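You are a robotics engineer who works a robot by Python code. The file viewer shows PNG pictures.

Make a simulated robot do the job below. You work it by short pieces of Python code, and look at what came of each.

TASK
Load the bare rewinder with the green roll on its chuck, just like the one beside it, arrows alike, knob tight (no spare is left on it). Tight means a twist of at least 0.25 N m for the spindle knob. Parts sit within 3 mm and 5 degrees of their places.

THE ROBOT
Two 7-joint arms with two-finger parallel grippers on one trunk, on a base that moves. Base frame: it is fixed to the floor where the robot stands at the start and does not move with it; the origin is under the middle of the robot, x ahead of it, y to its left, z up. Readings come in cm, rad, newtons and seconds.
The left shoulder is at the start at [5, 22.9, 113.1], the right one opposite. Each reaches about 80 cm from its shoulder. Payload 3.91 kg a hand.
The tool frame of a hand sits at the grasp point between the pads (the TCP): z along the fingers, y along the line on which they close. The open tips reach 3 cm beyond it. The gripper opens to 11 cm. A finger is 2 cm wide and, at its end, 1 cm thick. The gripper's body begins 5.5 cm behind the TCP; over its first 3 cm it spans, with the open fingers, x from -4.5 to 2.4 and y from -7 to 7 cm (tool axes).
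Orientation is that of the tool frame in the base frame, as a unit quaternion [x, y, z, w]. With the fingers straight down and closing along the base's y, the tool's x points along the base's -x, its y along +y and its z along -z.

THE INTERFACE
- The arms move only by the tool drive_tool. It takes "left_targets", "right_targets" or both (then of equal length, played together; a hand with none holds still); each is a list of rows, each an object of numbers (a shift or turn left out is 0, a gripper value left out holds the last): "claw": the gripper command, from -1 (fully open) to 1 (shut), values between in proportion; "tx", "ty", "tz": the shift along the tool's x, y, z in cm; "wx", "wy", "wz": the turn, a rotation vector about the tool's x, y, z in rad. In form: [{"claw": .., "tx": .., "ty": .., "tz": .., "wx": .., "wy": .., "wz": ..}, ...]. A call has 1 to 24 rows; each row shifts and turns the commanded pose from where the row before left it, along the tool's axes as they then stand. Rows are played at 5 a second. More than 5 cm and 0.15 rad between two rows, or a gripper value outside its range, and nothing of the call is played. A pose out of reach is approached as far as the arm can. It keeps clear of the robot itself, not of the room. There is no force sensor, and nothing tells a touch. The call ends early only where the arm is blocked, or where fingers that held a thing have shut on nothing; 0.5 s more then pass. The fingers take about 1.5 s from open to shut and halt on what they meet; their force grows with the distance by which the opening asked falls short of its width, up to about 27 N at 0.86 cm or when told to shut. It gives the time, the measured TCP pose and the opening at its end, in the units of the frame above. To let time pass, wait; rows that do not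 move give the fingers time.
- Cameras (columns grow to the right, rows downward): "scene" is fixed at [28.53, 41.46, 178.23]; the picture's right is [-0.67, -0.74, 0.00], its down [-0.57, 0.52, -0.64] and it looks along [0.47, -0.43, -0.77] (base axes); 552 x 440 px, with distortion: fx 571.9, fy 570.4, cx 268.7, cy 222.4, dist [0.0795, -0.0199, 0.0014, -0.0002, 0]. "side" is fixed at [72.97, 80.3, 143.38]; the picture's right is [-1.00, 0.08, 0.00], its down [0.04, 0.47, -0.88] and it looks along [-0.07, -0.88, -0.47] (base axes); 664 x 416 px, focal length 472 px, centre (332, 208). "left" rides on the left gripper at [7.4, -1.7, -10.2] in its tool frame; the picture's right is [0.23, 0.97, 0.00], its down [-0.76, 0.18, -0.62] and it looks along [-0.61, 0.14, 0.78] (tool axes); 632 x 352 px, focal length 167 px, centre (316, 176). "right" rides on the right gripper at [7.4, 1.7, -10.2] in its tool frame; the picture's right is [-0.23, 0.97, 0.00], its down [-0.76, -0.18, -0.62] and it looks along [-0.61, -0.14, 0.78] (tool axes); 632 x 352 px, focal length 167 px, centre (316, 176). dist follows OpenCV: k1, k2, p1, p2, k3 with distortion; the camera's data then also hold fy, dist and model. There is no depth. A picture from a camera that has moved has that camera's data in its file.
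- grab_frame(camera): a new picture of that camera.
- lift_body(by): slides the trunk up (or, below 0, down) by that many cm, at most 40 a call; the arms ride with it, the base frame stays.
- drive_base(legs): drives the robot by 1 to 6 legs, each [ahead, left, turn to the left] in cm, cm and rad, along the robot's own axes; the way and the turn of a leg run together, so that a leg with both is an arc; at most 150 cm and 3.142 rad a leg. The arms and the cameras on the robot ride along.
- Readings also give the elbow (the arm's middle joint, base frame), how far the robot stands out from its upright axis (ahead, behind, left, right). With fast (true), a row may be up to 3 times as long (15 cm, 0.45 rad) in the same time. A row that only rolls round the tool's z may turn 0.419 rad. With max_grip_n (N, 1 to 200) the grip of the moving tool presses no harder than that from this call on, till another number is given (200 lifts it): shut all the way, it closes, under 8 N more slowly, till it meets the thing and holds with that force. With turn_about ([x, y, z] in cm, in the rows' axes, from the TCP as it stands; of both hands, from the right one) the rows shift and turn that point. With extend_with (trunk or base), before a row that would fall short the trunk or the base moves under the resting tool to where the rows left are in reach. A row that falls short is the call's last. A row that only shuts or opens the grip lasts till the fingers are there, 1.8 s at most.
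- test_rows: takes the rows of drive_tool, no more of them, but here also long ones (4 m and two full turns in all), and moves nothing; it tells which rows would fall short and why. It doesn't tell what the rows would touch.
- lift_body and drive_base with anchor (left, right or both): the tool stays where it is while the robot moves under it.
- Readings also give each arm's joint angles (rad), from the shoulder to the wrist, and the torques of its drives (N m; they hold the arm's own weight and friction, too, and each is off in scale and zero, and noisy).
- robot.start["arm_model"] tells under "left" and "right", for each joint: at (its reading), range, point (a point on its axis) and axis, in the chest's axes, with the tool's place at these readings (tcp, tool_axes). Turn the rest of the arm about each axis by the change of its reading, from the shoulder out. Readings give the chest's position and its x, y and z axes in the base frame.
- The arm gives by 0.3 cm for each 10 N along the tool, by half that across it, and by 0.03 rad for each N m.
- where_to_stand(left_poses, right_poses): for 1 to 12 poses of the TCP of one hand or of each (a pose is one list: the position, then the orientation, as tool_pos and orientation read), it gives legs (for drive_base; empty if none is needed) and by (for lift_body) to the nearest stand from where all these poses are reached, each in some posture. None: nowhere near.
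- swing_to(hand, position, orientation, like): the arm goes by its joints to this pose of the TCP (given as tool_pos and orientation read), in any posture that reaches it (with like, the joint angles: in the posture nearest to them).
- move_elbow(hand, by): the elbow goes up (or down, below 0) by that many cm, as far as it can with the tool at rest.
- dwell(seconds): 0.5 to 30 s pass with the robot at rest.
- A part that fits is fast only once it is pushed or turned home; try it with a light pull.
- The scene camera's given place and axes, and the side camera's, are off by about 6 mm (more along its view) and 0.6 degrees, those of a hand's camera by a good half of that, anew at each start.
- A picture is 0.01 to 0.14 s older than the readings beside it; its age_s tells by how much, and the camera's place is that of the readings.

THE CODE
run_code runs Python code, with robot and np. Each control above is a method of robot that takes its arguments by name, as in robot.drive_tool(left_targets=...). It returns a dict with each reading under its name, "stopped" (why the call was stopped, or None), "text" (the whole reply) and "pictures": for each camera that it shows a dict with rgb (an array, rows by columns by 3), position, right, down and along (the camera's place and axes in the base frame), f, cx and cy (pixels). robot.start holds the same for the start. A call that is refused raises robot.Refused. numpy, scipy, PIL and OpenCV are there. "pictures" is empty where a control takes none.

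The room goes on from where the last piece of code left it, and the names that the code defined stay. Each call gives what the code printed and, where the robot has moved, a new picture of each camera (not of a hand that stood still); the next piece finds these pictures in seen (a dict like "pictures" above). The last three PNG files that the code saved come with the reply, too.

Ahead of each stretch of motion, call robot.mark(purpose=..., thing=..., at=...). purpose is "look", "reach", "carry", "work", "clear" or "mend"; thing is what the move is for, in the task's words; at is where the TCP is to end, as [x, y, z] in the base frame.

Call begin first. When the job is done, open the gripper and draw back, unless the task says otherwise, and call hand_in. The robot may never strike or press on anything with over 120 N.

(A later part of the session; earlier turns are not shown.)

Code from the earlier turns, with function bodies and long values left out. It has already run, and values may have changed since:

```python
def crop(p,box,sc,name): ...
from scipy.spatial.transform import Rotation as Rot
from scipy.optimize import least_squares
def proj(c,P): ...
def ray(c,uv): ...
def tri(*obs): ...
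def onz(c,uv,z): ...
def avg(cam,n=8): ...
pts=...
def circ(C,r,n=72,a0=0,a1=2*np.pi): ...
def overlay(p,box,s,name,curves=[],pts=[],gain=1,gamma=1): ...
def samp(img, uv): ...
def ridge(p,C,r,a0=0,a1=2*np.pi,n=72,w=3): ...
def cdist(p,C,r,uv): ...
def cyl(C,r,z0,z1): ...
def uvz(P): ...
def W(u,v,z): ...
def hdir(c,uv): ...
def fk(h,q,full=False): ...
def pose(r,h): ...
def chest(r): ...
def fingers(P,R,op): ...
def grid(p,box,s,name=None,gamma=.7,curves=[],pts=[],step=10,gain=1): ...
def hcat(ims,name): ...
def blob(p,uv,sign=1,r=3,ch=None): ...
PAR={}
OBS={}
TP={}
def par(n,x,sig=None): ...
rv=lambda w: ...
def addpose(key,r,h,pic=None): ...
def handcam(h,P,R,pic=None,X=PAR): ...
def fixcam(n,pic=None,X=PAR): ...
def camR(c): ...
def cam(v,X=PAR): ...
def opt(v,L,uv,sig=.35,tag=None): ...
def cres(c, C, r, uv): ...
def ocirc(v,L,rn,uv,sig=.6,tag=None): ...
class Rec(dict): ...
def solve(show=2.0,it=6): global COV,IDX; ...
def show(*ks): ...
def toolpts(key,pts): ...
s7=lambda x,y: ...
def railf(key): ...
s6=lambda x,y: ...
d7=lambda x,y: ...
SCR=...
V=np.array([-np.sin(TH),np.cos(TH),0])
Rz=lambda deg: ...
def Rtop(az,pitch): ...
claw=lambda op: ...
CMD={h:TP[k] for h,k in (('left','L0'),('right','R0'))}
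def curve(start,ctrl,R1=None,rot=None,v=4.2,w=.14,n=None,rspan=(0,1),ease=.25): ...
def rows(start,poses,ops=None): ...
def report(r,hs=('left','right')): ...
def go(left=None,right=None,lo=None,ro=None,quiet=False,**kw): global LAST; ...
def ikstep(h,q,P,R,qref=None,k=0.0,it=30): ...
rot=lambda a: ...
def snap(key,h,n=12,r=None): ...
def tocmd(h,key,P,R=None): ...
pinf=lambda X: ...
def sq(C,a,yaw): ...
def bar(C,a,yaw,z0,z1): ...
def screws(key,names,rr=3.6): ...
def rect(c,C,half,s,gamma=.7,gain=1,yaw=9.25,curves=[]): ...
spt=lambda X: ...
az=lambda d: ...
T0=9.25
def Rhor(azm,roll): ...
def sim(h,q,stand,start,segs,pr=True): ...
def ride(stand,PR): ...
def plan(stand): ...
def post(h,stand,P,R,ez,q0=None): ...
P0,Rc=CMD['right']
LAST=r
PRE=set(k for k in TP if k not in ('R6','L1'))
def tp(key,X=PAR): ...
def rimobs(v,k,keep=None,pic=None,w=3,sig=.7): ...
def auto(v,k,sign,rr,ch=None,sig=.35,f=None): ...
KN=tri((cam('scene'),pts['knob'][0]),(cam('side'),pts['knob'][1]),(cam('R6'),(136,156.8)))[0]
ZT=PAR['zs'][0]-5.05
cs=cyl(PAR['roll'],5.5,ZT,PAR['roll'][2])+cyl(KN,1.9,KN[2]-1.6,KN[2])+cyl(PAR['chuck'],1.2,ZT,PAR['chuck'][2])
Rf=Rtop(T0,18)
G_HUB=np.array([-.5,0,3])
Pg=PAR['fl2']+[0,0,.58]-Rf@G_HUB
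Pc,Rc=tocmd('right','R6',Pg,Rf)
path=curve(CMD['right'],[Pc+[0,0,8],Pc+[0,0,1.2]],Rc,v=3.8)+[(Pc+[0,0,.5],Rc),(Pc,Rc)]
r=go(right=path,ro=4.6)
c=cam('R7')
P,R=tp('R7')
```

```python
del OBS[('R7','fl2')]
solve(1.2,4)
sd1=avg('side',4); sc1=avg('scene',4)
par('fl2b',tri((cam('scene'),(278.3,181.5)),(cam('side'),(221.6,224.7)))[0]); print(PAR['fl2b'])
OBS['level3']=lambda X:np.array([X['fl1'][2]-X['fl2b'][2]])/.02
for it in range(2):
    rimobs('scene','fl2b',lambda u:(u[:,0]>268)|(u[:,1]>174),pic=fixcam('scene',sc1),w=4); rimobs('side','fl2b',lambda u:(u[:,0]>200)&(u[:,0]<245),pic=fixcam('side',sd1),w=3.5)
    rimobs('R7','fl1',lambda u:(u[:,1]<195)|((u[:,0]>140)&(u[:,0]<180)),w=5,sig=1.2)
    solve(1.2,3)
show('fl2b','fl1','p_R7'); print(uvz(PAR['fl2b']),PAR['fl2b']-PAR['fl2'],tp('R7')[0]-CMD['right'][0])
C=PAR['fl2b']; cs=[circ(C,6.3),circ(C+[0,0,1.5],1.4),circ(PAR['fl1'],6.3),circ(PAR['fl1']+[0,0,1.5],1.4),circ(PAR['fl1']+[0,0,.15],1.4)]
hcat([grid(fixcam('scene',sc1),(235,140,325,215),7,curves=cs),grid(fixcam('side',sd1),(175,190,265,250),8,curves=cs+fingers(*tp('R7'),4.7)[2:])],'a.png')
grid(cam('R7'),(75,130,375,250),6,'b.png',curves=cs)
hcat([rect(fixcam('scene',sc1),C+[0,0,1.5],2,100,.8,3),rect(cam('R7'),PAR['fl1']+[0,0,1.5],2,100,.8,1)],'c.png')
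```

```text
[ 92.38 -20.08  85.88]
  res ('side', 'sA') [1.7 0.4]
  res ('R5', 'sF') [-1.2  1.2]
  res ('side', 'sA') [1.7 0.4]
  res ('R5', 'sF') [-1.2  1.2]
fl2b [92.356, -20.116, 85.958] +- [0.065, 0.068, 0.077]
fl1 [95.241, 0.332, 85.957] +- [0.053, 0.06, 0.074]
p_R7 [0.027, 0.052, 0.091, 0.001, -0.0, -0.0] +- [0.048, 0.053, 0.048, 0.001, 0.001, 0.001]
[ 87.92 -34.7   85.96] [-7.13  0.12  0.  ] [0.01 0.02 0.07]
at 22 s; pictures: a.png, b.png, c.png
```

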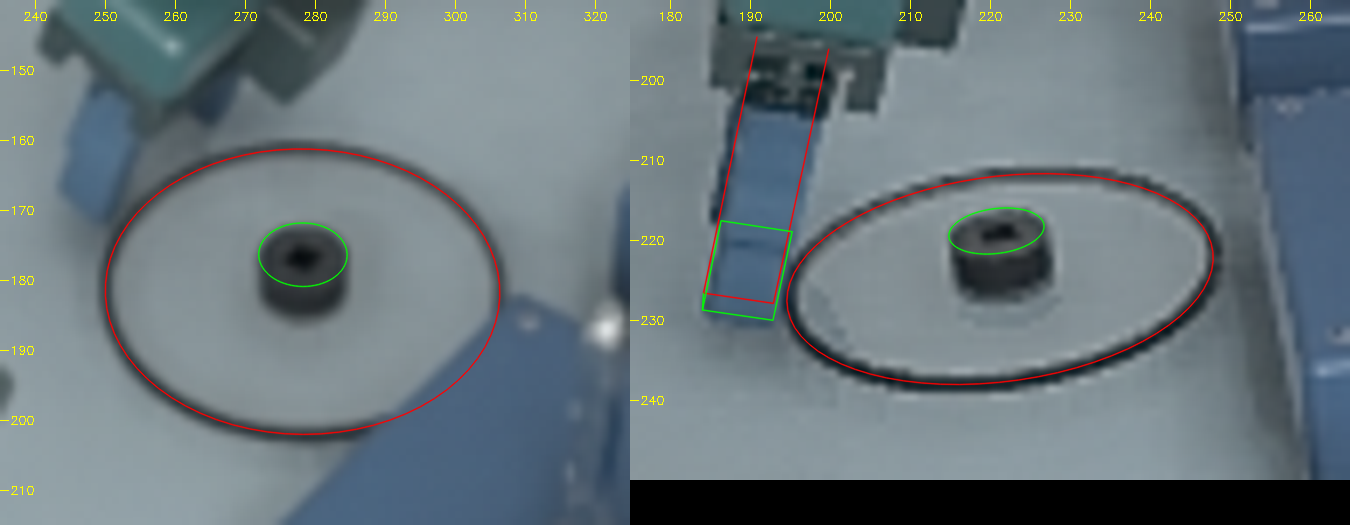

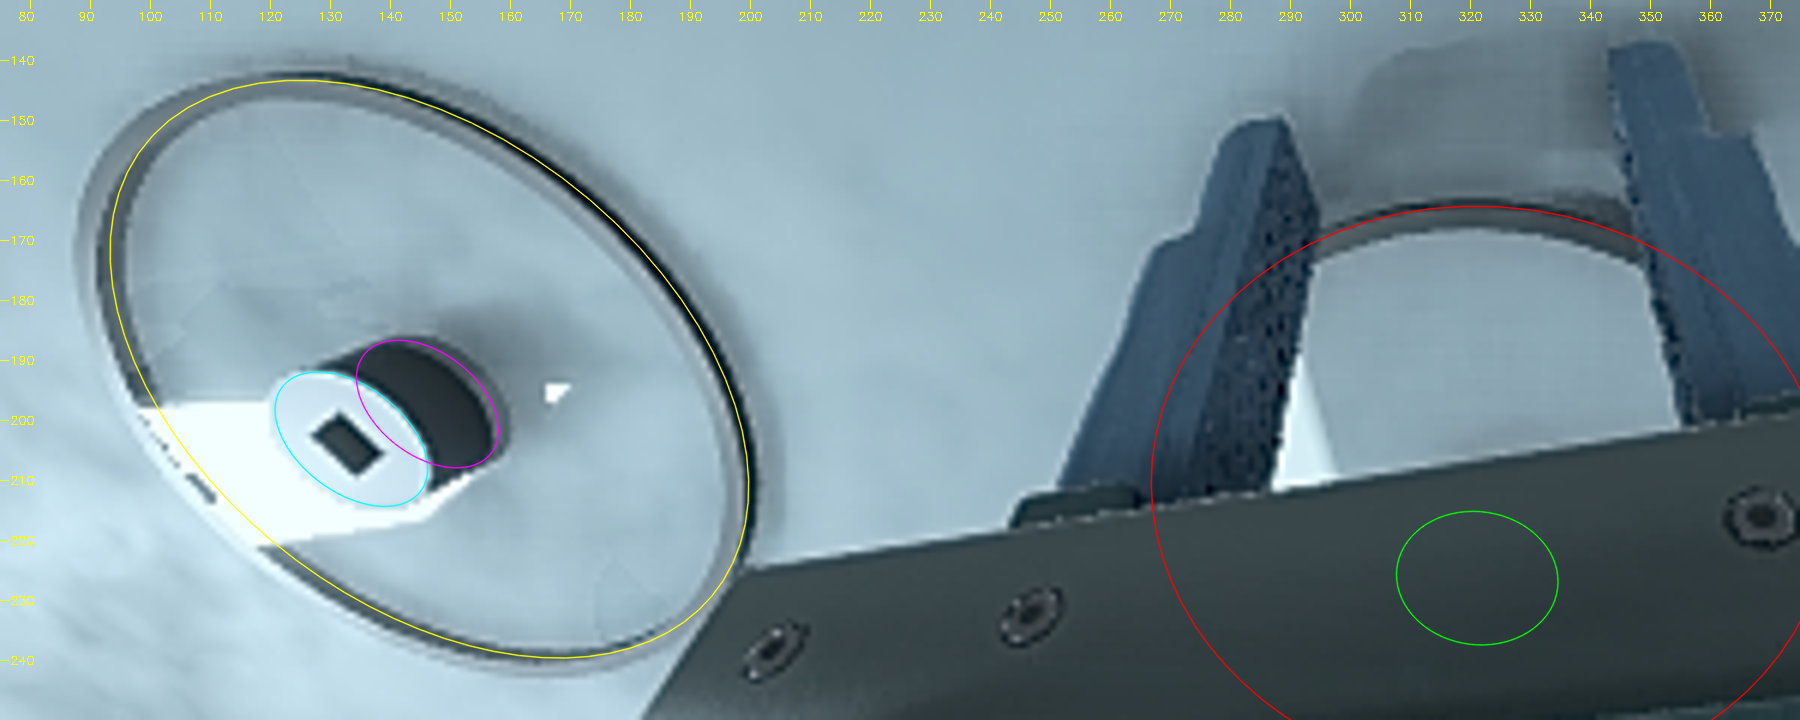

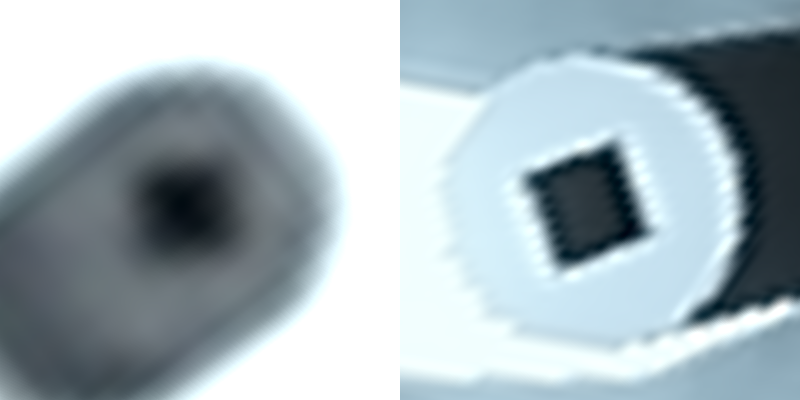

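```python
del OBS[('R7','fl1')]
par('hhub',1.5,.2); hubf=lambda k:(lambda X:X[k]+[0,0,X['hhub'][0]])
opt('R7',hubf('fl1'),(75+347/6,130+445/6),.4,'hub1'); opt('R6',hubf('fl1'),(231.0,175.2),.4,'hub1')
opt('side',hubf('fl2b'),(221.1,219.0),.4,'hub2b'); opt('scene',hubf('fl2b'),(278.3,176.9),.4,'hub2b'); opt('scene',hubf('fl1'),(197.5,217.1),.4,'hub1'); opt('side',hubf('fl1'),(193.4,269.4),.4,'hub1')
solve(1.3,3); show('fl2b','hhub','p_R7')
Pg=PAR['fl2b']+[0,0,.58]-Rf@G_HUB
Pc,Rc=tocmd('right','R7',Pg); P0=CMD['right'][0]; print(Pc-P0)
robot.mark(purpose='mend',thing='lower flange',at=Pg.round(1).tolist())
path=curve(CMD['right'],[P0+[-1,0,3],Pc+[0,0,3.5],Pc],v=2.2)
r=go(right=path)
snap('R8','right',20); c=cam('R8'); P,R=tp('R8'); C=PAR['fl2b']
hcat([grid(c,(230,80,400,220),5,curves=[circ(C,6.3),circ(hubf('fl2b')(PAR),1.5)],gamma=.8),rect(c,hubf('fl2b')(PAR),2,170,.8,2.5)],'a.png')
```

```text
fl2b [92.332, -20.082, 86.025] +- [0.065, 0.071, 0.078]
hhub [1.417] +- [0.048]
p_R7 [0.035, 0.027, 0.021, 0.0, 0.0, -0.001] +- [0.05, 0.056, 0.052, 0.001, 0.001, 0.001]
[-7.2   0.11 -0.  ]
t 23.2 stopped None chest [33.35, 0.82, 113.08] out [64.6, 29.5, 48.3, 46.9]
  right P [ 91.8 -20.2  89.6] uvz [ 87.36 -34.69  89.6 ] dP [-0.07 -0.04 -0.02] dR(deg) [ 0.17 -0.12 -0.07] open 4.76
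    q [1.827, 0.618, -2.15, 1.471, -1.513, 0.92, 0.688] elbow uvz [ 57.09 -48.6  118.63] tau [13.54, -0.87, 5.7, -1.79, -0.09, -0.18, -0.14]
at 23 s; pictures: scene, right, side, a.png
```

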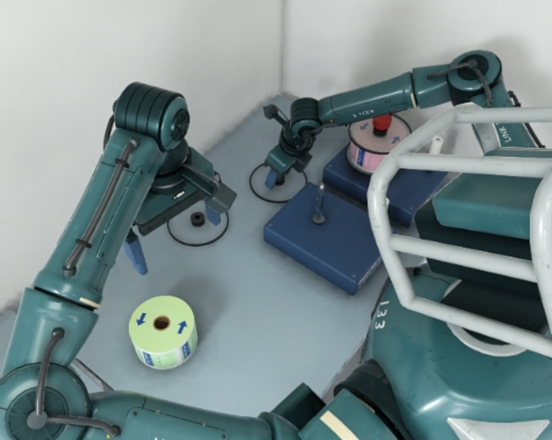

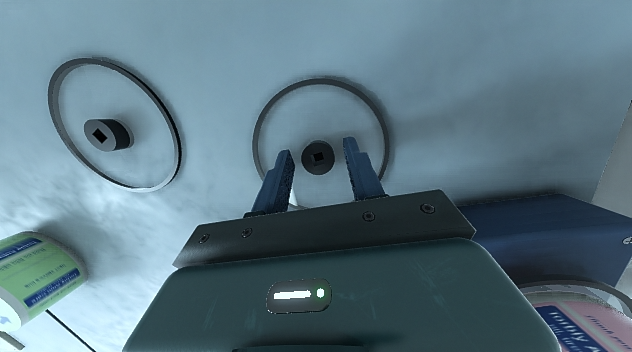

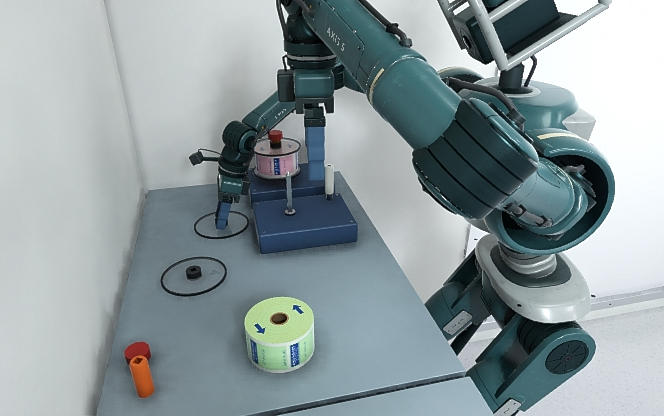

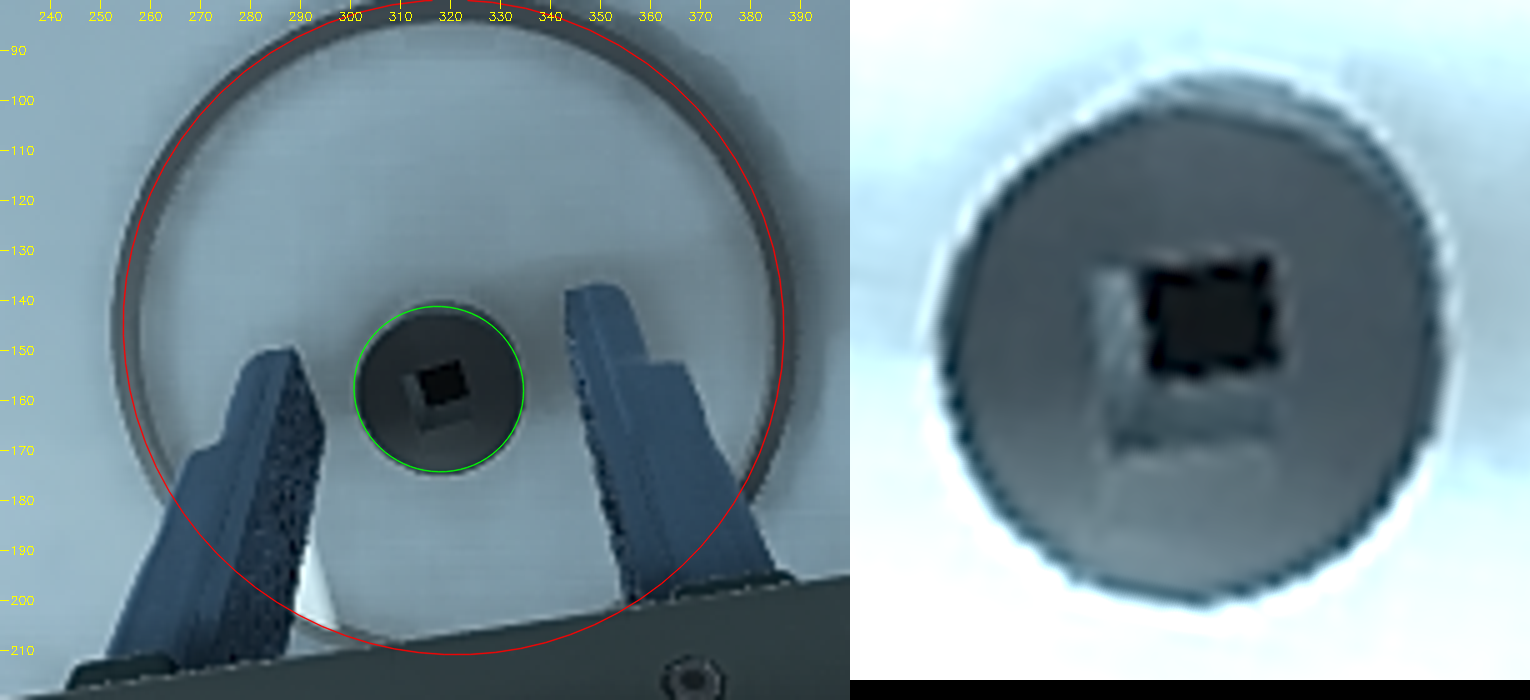

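```python
opt('R8',hubf('fl2b'),(317.8,157.9),.3,'hub2b'); opt('R8',hubf('fl1'),blob(c,(99.5,135),-1,8),.5,'hub1'); solve(1.3,2)
r=go(right=[CMD['right']],ro=0,max_grip_n=16)
snap('R9','right',20); c=cam('R9'); P,R=tp('R9')
def edgecirc(c,C,r,sign=1,w=3,n=72,ch=(1/3,1/3,1/3),keep=None,R=None,mins=2):
    "edge points of a circle; sign=+1: brighter outward"
    g=c['rgbf']@np.array(ch); P=circ([0,0,0],r,n+1)[:-1]; P=(P if R is None else P@R.T); uv=proj(c,C+P); nn=proj(c,C+P*1.01)-uv
    t=np.roll(uv,-1,0)-np.roll(uv,1,0); m=np.stack([t[:,1],-t[:,0]],1); m/=np.linalg.norm(m,axis=1)[:,None]; m*=np.sign((m*nn).sum(1))[:,None]
    s=np.linspace(-w,w,int(w*20)+1); out=[]
    for u,k in zip(uv,m):
        d=sign*(samp(g,u+(s[:,None]+.5)*k)-samp(g,u+(s[:,None]-.5)*k))
        if d.max()<mins: continue
        wt=np.clip(d-.5*d.max(),0,None)*(np.abs(s-s[d.argmax()])<1.5); out.append(u+k*(wt@s)/wt.sum())
    out=np.array(out); return out if keep is None else out[keep(out)]
uv=edgecirc(cam('R8'),PAR['fl2b']+[0,0,.2],6.0,-1,keep=lambda u:u[:,1]<178)
f=least_squares(lambda x:cres(cam('R8'),[x[0],x[1],PAR['fl2b'][2]+.2],x[2],uv),[*PAR['fl2b'][:2],6.0],loss='soft_l1'); print('inner rim',f.x,f.fun.std()); RIN=f.x[2]
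uv=edgecirc(c,PAR['fl2b']+[0,0,.2],6.0,-1,keep=lambda u:u[:,1]<178)
f=least_squares(lambda x:cres(c,x,RIN,uv),PAR['fl2b']+[0,0,.2],loss='soft_l1'); print('held',f.x,f.fun.std())
FLC=R.T@(f.x-[0,0,.2]-P); FLR=R.T@Rz(T0+5)
HC=W(83,-26,108); Rh=Rz(3)@CMD['right'][1]; Ph=HC-Rh@FLC; P0=CMD['right'][0]
robot.mark(purpose='carry',thing='lower flange',at=Ph.round(1).tolist())
if 2.6<r['right_opening']<3.2:
    r=go(right=curve(CMD['right'],[P0+[0,0,14],Ph],Rh,v=4))
    snap('R10','right',20); c=cam('R10'); P,R=tp('R10'); C=P+R@FLC
    hcat([grid(c,(230,70,400,220),5,curves=[circ(C+[0,0,.2],RIN),circ(C+[0,0,1.42],1.5)],gamma=.8),rect(c,C+[0,0,1.42],2,170,.8,1.8)],'a.png')
```

```text
t 24.1 stopped None chest [33.35, 0.81, 113.08] out [64.6, 29.5, 48.3, 46.9]
  right P [ 91.8  -20.2   89.59] uvz [ 87.36 -34.69  89.59] dP [-0.07 -0.04 -0.03] dR(deg) [ 0.17 -0.12 -0.07] open 2.91
    q [1.827, 0.616, -2.15, 1.471, -1.513, 0.92, 0.688] elbow uvz [ 57.09 -48.6  118.63] tau [13.67, -0.61, 6.15, -1.72, -0.19, -0.15, -0.13]
inner rim [ 92.29 -20.15   6.  ] 0.24678005614101492
held [ 92.3  -20.15  86.16] 0.24342078559440358
t 26.3 stopped None chest [33.35, 0.81, 113.02] out [58.3, 29.5, 48.3, 44.8]
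  right P [ 85.45 -12.52 111.55] uvz [ 82.33 -26.09 111.55] dP [-0.1  -0.13 -0.13] dR(deg) [-0.09 -0.07  0.04] open 2.9
    q [2.218, 0.559, -1.944, 1.604, -1.251, 1.328, 0.756] elbow uvz [ 53.97 -45.98 129.01] tau [12.64, -1.2, 5.78, -3.35, -0.17, -0.14, -0.16]
at 26 s; pictures: scene, right, side, a.png
```

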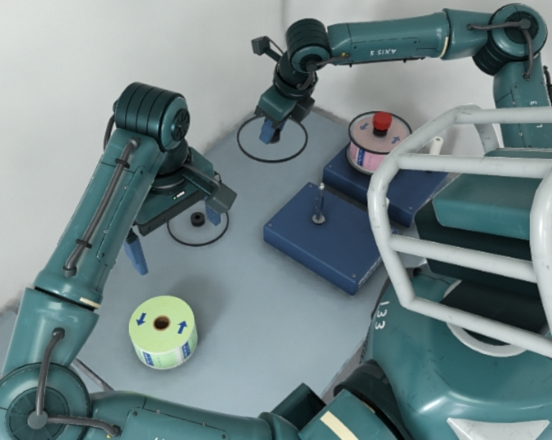

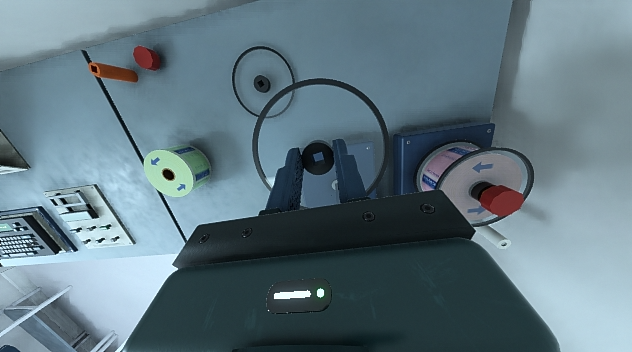

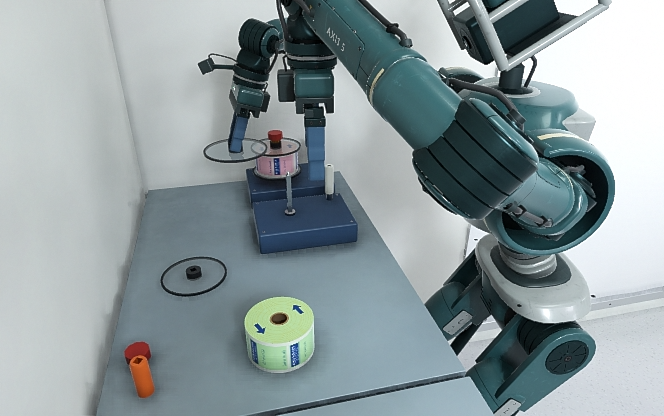

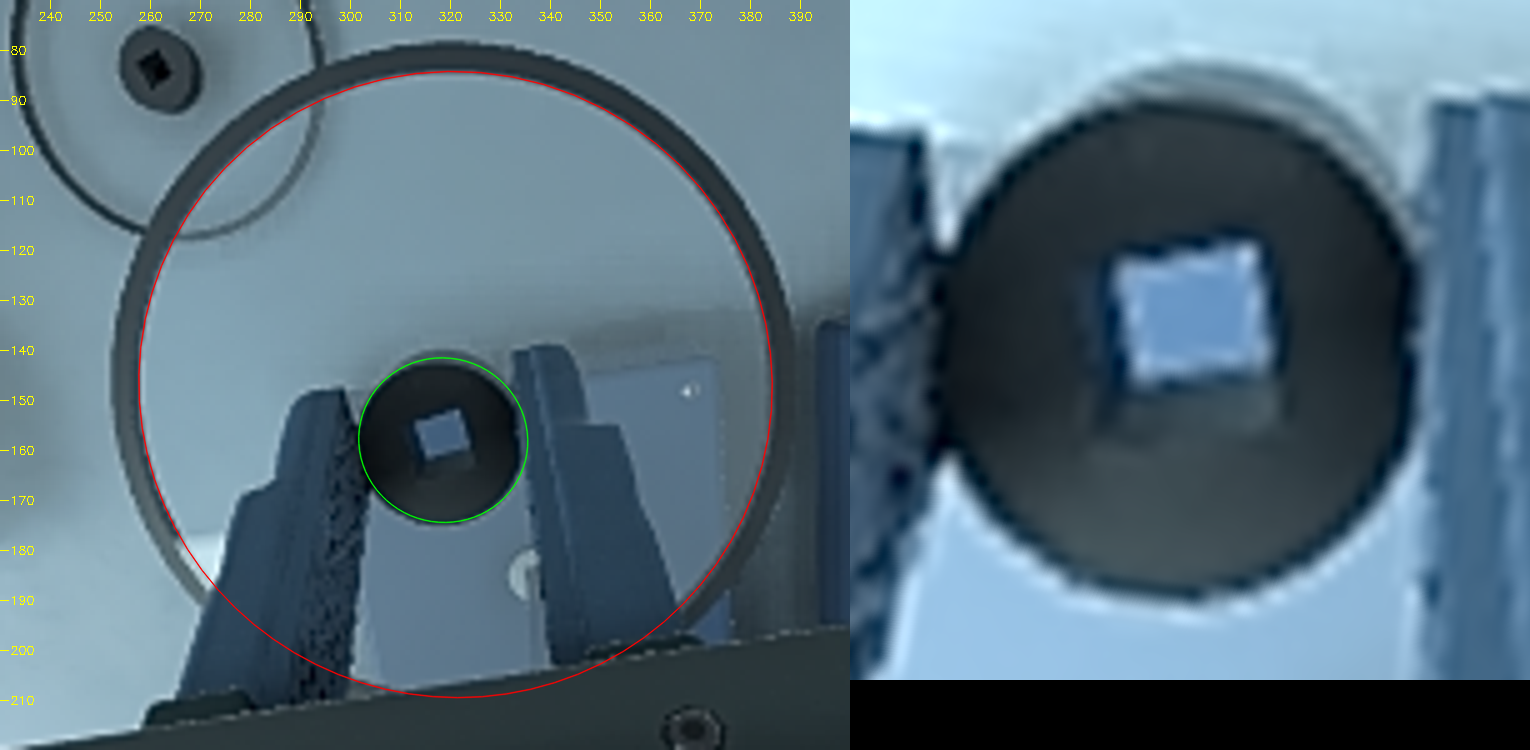

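```python
from scipy.special import erf
def fitrect(c,C,x0,half=.8,ch=(1/3,1/3,1/3),square=False):
    "fit a blurred rectangle on plane z=C[2]; x0=[du,dv,a,b,yaw] in bench axes"
    g=c['rgbf']@np.array(ch); Cc=np.array(C)+W(x0[0],x0[1],0); u0=proj(c,Cc)[0]; n=int(np.linalg.norm(proj(c,Cc+W(half,half,0))[0]-u0)*1.5)+2
    X,Y=np.meshgrid(np.arange(int(u0[0])-n,int(u0[0])+n+1),np.arange(int(u0[1])-n,int(u0[1])+n+1)); X=X.ravel();Y=Y.ravel()
    L=np.array([uvz(onz(c,(x+.5,y+.5),C[2])-C)[:2] for x,y in zip(X,Y)]); m=np.linalg.norm(L-x0[:2],axis=1)<half; L=L[m]; val=g[Y[m],X[m]]
    def f(x):
        l=(L-x[:2])@Rz(x[4])[:2,:2]; ab=np.array([x[2],x[2] if square else x[3]])
        F=lambda s:np.prod(.5*(erf((l+ab/2)/s)-erf((l-ab/2)/s)),axis=1)
        A=np.c_[F(x[5]),F(x[5]*2.2),np.ones(len(L)),L]; return A@np.linalg.lstsq(A,val,rcond=None)[0]-val
    r=least_squares(f,[*x0,.06],x_scale=[.1,.1,.1,.1,5,.02]); cov=np.linalg.pinv(r.jac.T@r.jac)*r.fun.var()
    return r.x,np.sqrt(cov[4,4])
print(fitrect(c,C+[0,0,1.42],[.15,0,.85,.75,8],.85,(0,0,1)))
print(fitrect(cam('R8'),PAR['fl2b']+[0,0,1.42],[.12,-.1,.8,.7,5],.65))
print(fitrect(cam('R7'),PAR['fl1']+[0,0,1.42],[0,.1,1.05,1.05,22],1.1))
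print(fitrect(cam('R10'),PAR['chuck'],[0,0,1.05,1.05,-30],.9,(1,0,0),True),fitrect(cam('R6'),PAR['chuck'],[0,0,1.05,1.05,-30],.9,(1,0,0),True))
screws('R10',('sA','sC'),3); auto('R10','roll',-1,9,[0,1,0]); auto('R10','hub1',-1,5,None,.4,hubf('fl1')); solve(1.3,2)
P,R=tp('R10'); C=P+R@FLC; print(uvz(C))
stand=(np.array(LAST['chest position']),-0.1)
RL=Rhor(T0-90,180); PLpre=C+14.5*V
qs=post('left',stand,PLpre,RL,122); print(qs); qg=qs[1]
q0=np.array(LAST['left_joint angles'])
for a in np.linspace(0,1,9):
    p,Rr,pt,ax=fk('left',q0+(qg-q0)*a,True); print(uvz(p+stand[0]),uvz(p+Rr@[9,-1.7,-11]+stand[0]),uvz(pt[3]+stand[0]))
```

```text
(array([ 0.16, -0.02,  0.7 ,  0.83,  8.38,  0.02]), np.float64(0.33762844074259546))
(array([ 0.09, -0.09,  0.67,  0.79,  5.51, -0.05]), np.float64(0.4537022393279626))
(array([-0.01, -0.04,  1.01,  0.97, 20.47, -0.08]), np.float64(0.23589128002497392))
(array([ -0.16,   0.04,   1.01,  58.07, -27.89,   0.11]), np.float64(0.9016588422709318)) (array([ -0.05,  -0.02,   0.99,  -4.19, -29.18,   0.04]), np.float64(1.3655536533843127))
sA [-0.14  0.07] sC [-0.2   0.34] 
R10 roll [0.15 0.41]
R10 hub1 [0.13 0.46]
[ 82.93 -26.11 107.95]
[array([ 1.97,  0.62, -2.3 ,  1.73, -2.12, -0.69, -0.86]), array([ 1.97,  0.62, -2.3 ,  1.73,  1.02,  0.69,  2.28])]
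[ 73.13   6.95 120.85] [ 63.99   6.7  131.86] [ 64.18  32.91 127.58]
[ 78.42   2.4  117.82] [ 67.93   2.22 127.56] [ 64.85  32.47 126.99]
[ 83.6   -1.32 115.63] [ 71.96  -1.33 123.95] [ 65.49  32.04 126.36]
[ 87.94  -4.38 114.19] [ 75.36  -3.88 121.01] [ 66.09  31.63 125.7 ]
[ 90.8   -7.01 113.23] [ 77.6   -5.45 118.56] [ 66.66  31.25 125.  ]
[ 91.75  -9.28 112.39] [ 78.38  -6.03 116.35] [ 67.2   30.87 124.28]
[ 90.63 -11.05 111.33] [ 77.74  -5.5  114.15] [ 67.69  30.52 123.54]
[ 87.56 -11.96 109.84] [ 76.05  -3.7  111.89] [ 68.15  30.19 122.78]
[ 82.94 -11.52 107.95] [ 73.92  -0.53 109.65] [ 68.58  29.88 122.  ]
at 26 s; pictures: none, as the robot has not moved
```

```python
robot.mark(purpose='reach',thing='lower flange',at=(C+6.6*V).round(1).tolist())
r=robot.swing_to(hand='left',position=PLpre.tolist(),orientation=Rot.from_matrix(RL).as_quat().tolist(),like=qg.tolist()); LAST=r
CMD['left']=(PLpre,RL); report(r)
snap('L2','left'); snap('R11','right'); P,R=tp('R11'); C=P+R@FLC
cs=[circ(C+[0,0,.2],6.5),circ(C-[0,0,.2],6.5),circ(C+[0,0,1.42],1.5)]
grid(cam('L2'),(130,40,500,260),4,'a.png',curves=cs+bar(PAR['sp'],1,9.25,PAR['sp'][2],PAR['zsp'][0]-1),pts=[PAR[k] for k in SCR],step=20);
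```

```text
t 30.2 stopped None chest [33.35, 0.82, 113.06] out [58.3, 29.5, 47.1, 44.8]
  left P [ 83.81   1.91 107.88] uvz [ 83.03 -11.59 107.88] dP [ 0.1   0.03 -0.07] dR(deg) [ 0.17 -0.15  0.16] open 11.01
    q [1.963, 0.621, -2.285, 1.726, 1.011, 0.682, 2.278] elbow uvz [ 68.37  29.5  121.77] tau [11.92, -0.75, 6.39, -0.62, 0.56, 0.64, -0.15]
  right P [ 85.49 -12.52 111.55] uvz [ 82.37 -26.1  111.55] dP [-0.06 -0.13 -0.13] dR(deg) [-0.08 -0.18  0.03] open 2.9
    q [2.217, 0.559, -1.946, 1.604, -1.251, 1.326, 0.756] elbow uvz [ 53.97 -45.98 129.01] tau [12.37, -1.12, 5.73, -2.9, -0.3, -0.2, -0.09]
at 30 s; pictures: scene, left, side, a.png
```

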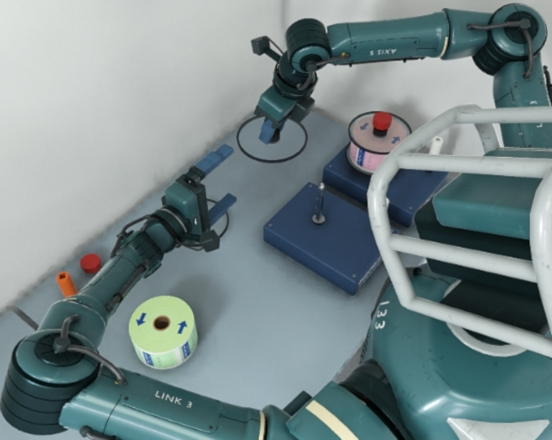

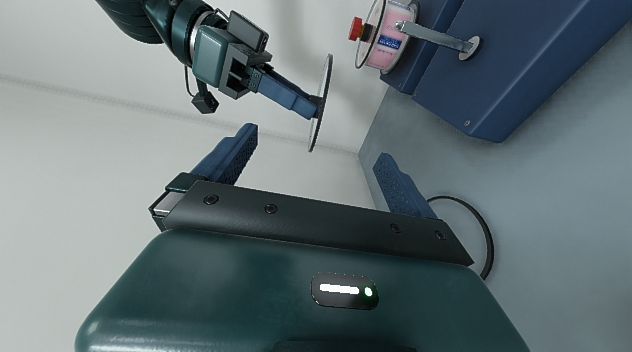

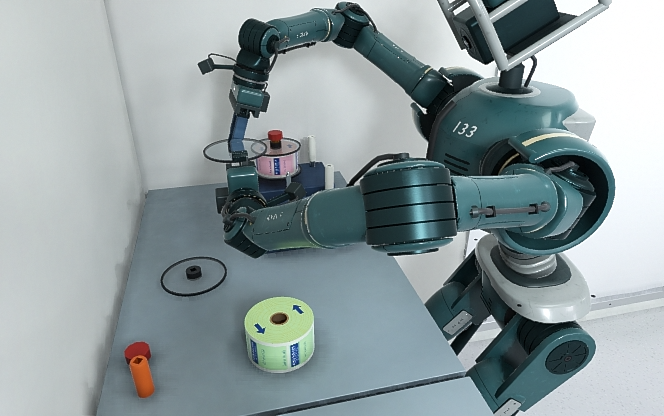

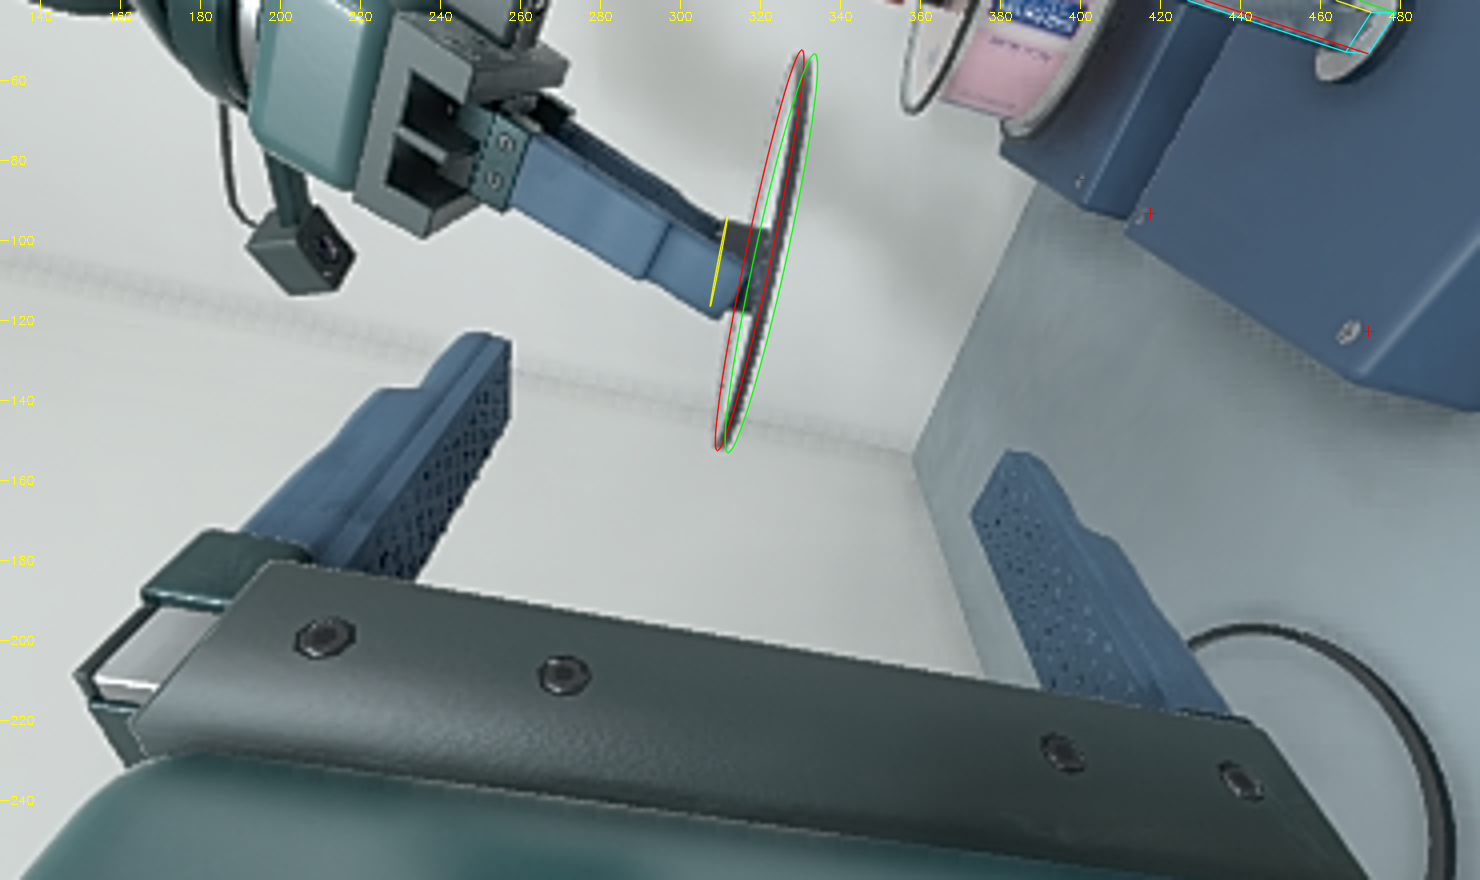

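```python
opt('L2','sE',(467.2,122.8),.6); opt('L2','sA',(415.3,94.3),.6); opt('L2','sC',(399.8,85.1),.6)
solve(1.2,3); show('c_left','p_L2','zs','sp','zsp')
hcat([grid(cam('L2'),(340,0,500,135),9,curves=bar(PAR['sp'],1,9.25,PAR['sp'][2],PAR['zsp'][0]-1)+[circ(spt(PAR),.3),circ(PAR['sp'],1.2),circ(PAR['top'],6.3)],pts=[PAR[k] for k in SCR])],'a.png')
```

```text
c_left [-0.26, 0.082, -0.038, 0.007, 0.008, 0.008] +- [0.021, 0.033, 0.038, 0.002, 0.001, 0.001]
p_L2 [-0.084, 0.047, -0.073, 0.001, 0.001, -0.001] +- [0.049, 0.056, 0.055, 0.001, 0.001, 0.001]
zs [91.007] +- [0.055]
sp [75.685, -15.296, 91.448] +- [0.053, 0.055, 0.084]
zsp [101.473] +- [0.068]
at 30 s; pictures: a.png
```

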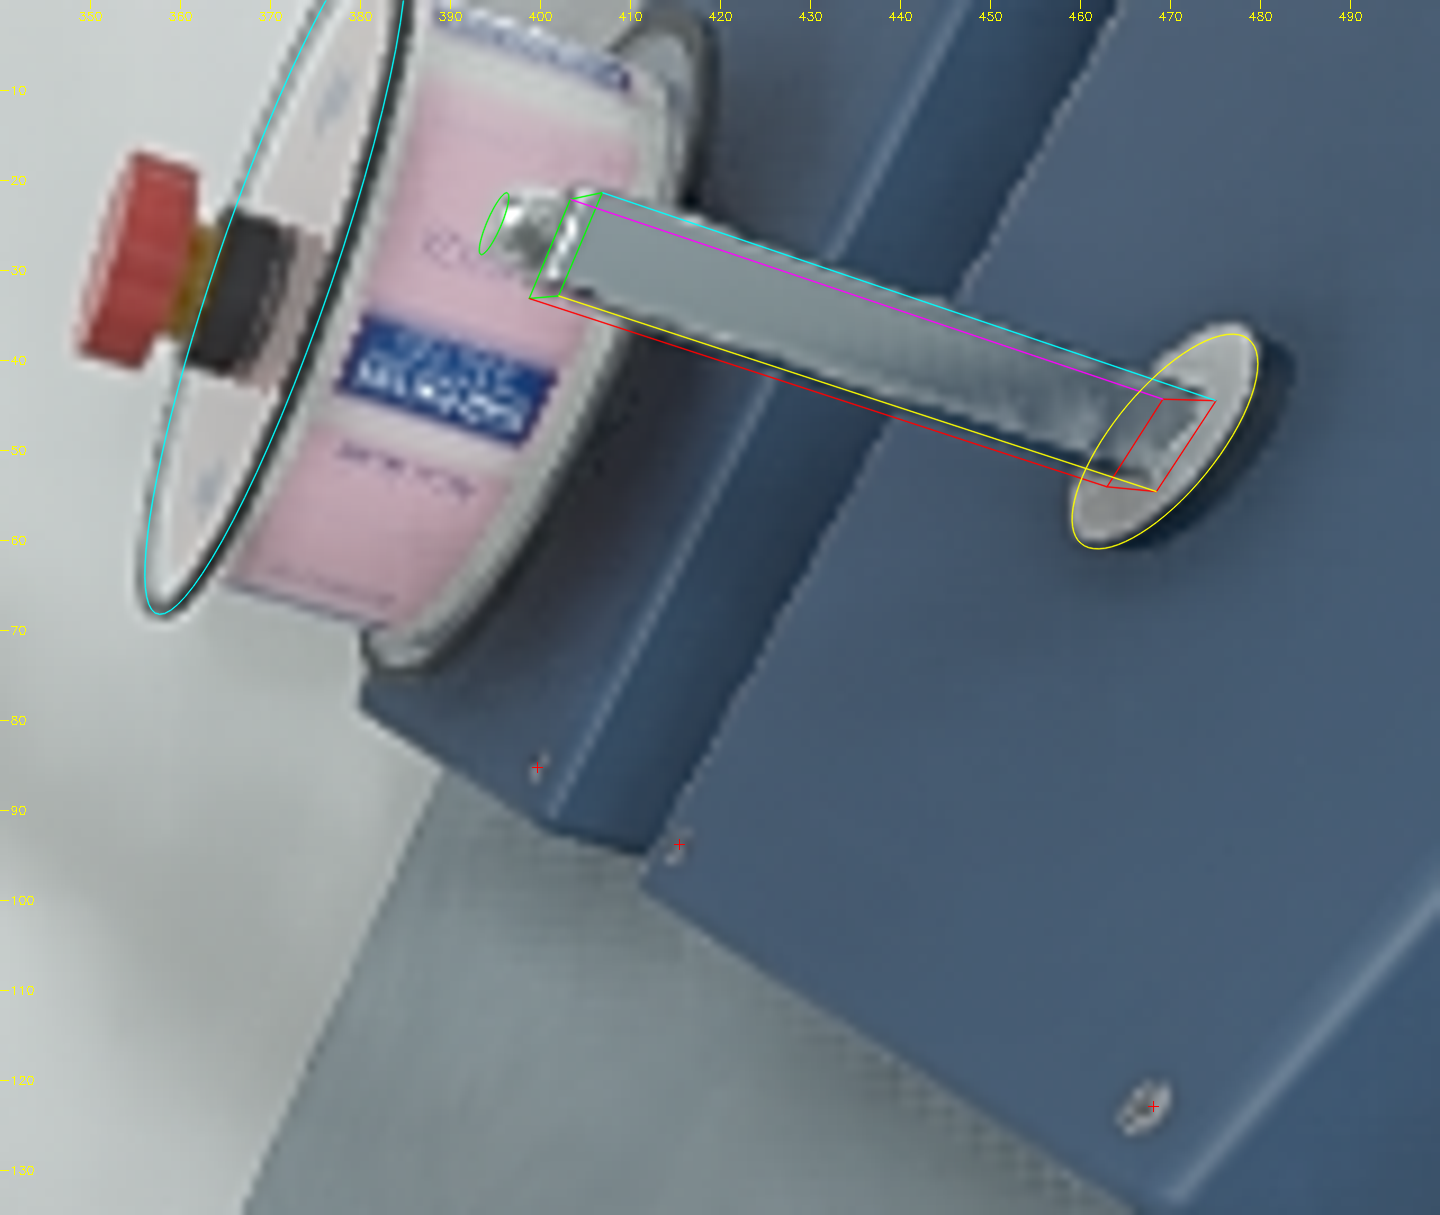

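```python
opt('L2','sp',(469.5,48.3),.5); opt('L2',spt,(395.9,24.3),.5,'sptop'); opt('L1','sp',(151.5,67.8),.5); opt('L1',spt,(101.4,76.0),.6,'sptop')
solve(1.2,3); show('sp','zsp','p_L2')
P,R=tp('R11'); C=P+R@FLC
Pc,Rc=tocmd('left','L2',C+6.8*V+[0,0,.02],RL)
path=curve(CMD['left'],[Pc],Rc,n=8)
ops=[7.5,5,3.4,2.2,2.2,2.2,2.2,2.2]
print(robot.test_rows(left_targets=rows(CMD['left'],path,ops))['text'])
r=go(left=path,lo=ops)
snap('L3','left'); snap('R12','right'); P,R=tp('R12'); C=P+R@FLC; PL,RLe=tp('L3')
print('flange in left tool',RLe.T@(C-PL))
cs=[circ(C+[0,0,.15],6.5),circ(C-[0,0,.15],6.5),circ(C+[0,0,1.42],1.5)]
hcat([grid(cam('L3'),(270,40,380,210),6,curves=cs),grid(cam('L3'),(270,40,380,210),6)],'a.png')
grid(cam('R12'),(150,60,400,240),5,'b.png',curves=fingers(PL,RLe,r['left_opening']));
```

```text
res ('L2', 'sE') [2.7 0. ]
sp [75.639, -15.311, 91.459] +- [0.043, 0.05, 0.066]
zsp [101.472] +- [0.052]
p_L2 [-0.066, 0.048, -0.056, 0.001, 0.001, -0.0] +- [0.045, 0.055, 0.052, 0.001, 0.001, 0.001]
every row is in reach
t 32.1 stopped None chest [33.36, 0.81, 113.06] out [58.3, 29.5, 42.0, 44.8]
  left P [ 84.98  -5.7  108.03] uvz [ 82.96 -19.29 108.03] dP [ 0.    0.07 -0.01] dR(deg) [-0.14 -0.18  0.05] open 2.14
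    q [1.84, 0.45, -2.114, 1.6, 1.042, 0.562, 2.271] elbow uvz [ 70.94  24.52 119.65] tau [12.85, -0.49, 6.63, -0.88, 0.44, 0.65, -0.1]
flange in left tool [-0.02  0.19  6.71]
at 32 s; pictures: scene, left, side, a.png, b.png
```

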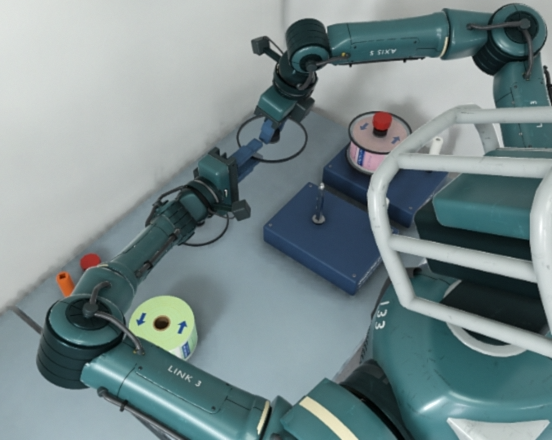

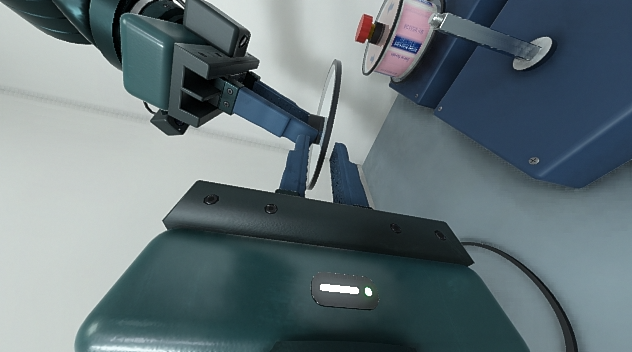

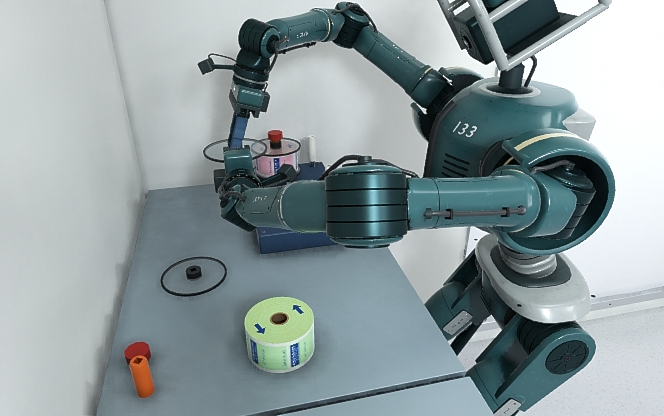

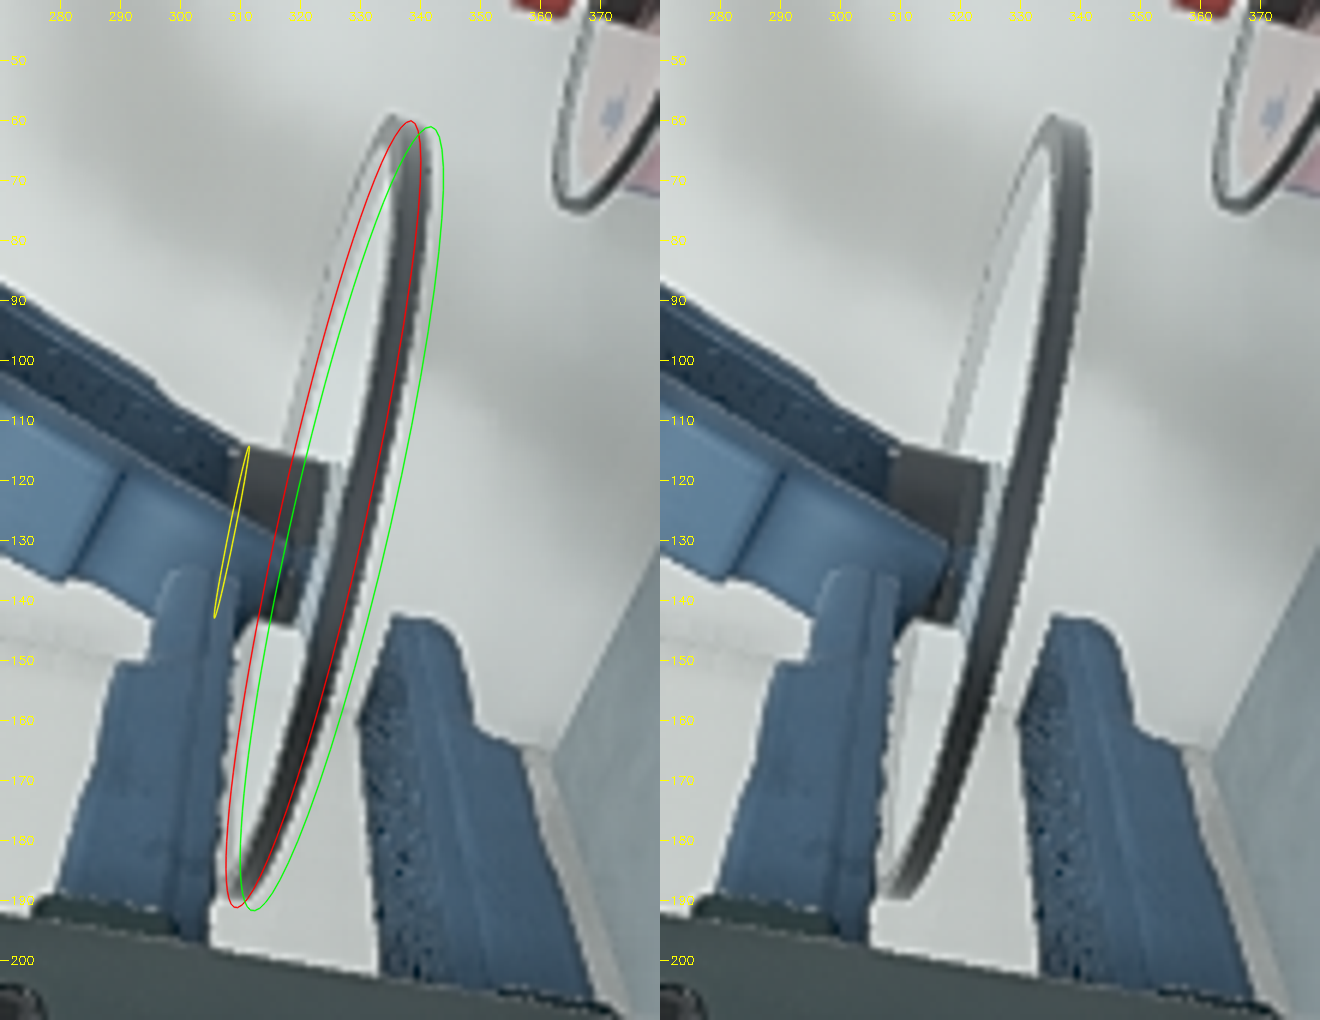

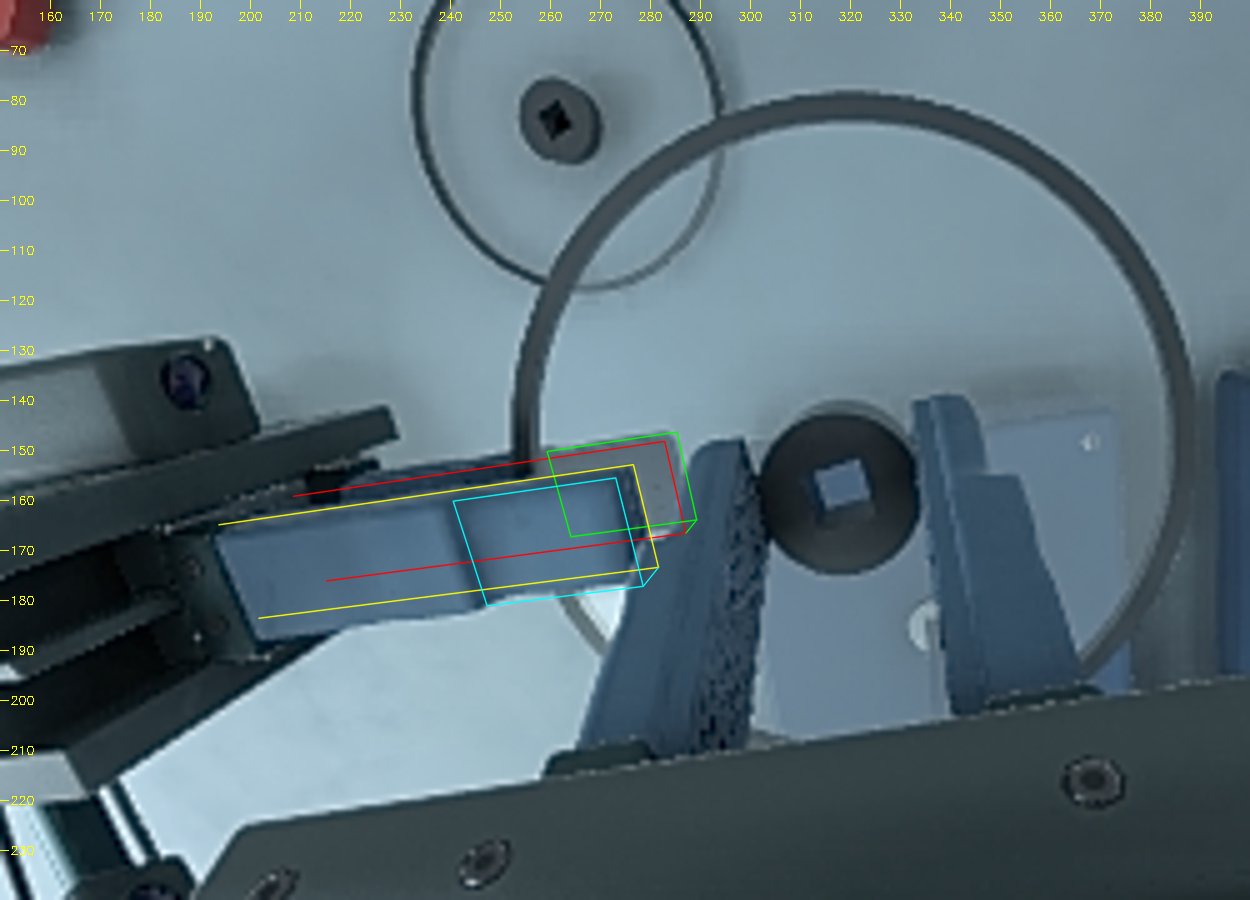

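```python
r=go(left=[CMD['left']],lo=0,max_grip_n=200)
if .1<r['left_opening']<.7:
    robot.mark(purpose='clear',thing='lower flange',at=W(80,-37,119).round(1).tolist())
    r=go(right=[CMD['right']],ro=4.0)
snap('L4','left'); snap('R13','right',20); c=cam('R13')
hcat([grid(cam('L4'),(270,40,380,210),5),grid(c,(200,60,400,230),5)],'a.png')
```

```text
t 32.9 stopped None chest [33.36, 0.81, 113.06] out [58.3, 29.5, 42.0, 44.8]
  left P [ 84.99  -5.72 108.06] uvz [ 82.97 -19.31 108.06] dP [0.01 0.05 0.02] dR(deg) [-0.14 -0.18  0.05] open 0.35
    q [1.84, 0.449, -2.112, 1.6, 1.042, 0.562, 2.271] elbow uvz [ 70.94  24.52 119.65] tau [12.3, -0.43, 6.02, -0.8, 0.34, 0.55, -0.18]
t 33.6 stopped None chest [33.36, 0.81, 113.06] out [58.4, 29.5, 42.0, 44.8]
  right P [ 85.54 -12.5  111.41] uvz [ 82.42 -26.09 111.41] dP [-0.01 -0.11 -0.27] dR(deg) [-0.19 -0.08 -0.09] open 4.01
    q [2.217, 0.559, -1.946, 1.602, -1.251, 1.326, 0.754] elbow uvz [ 53.97 -45.98 129.01] tau [11.51, -1.42, 5.92, -3.5, -0.18, -0.11, -0.16]
at 34 s; pictures: scene, right, left, side, a.png
```

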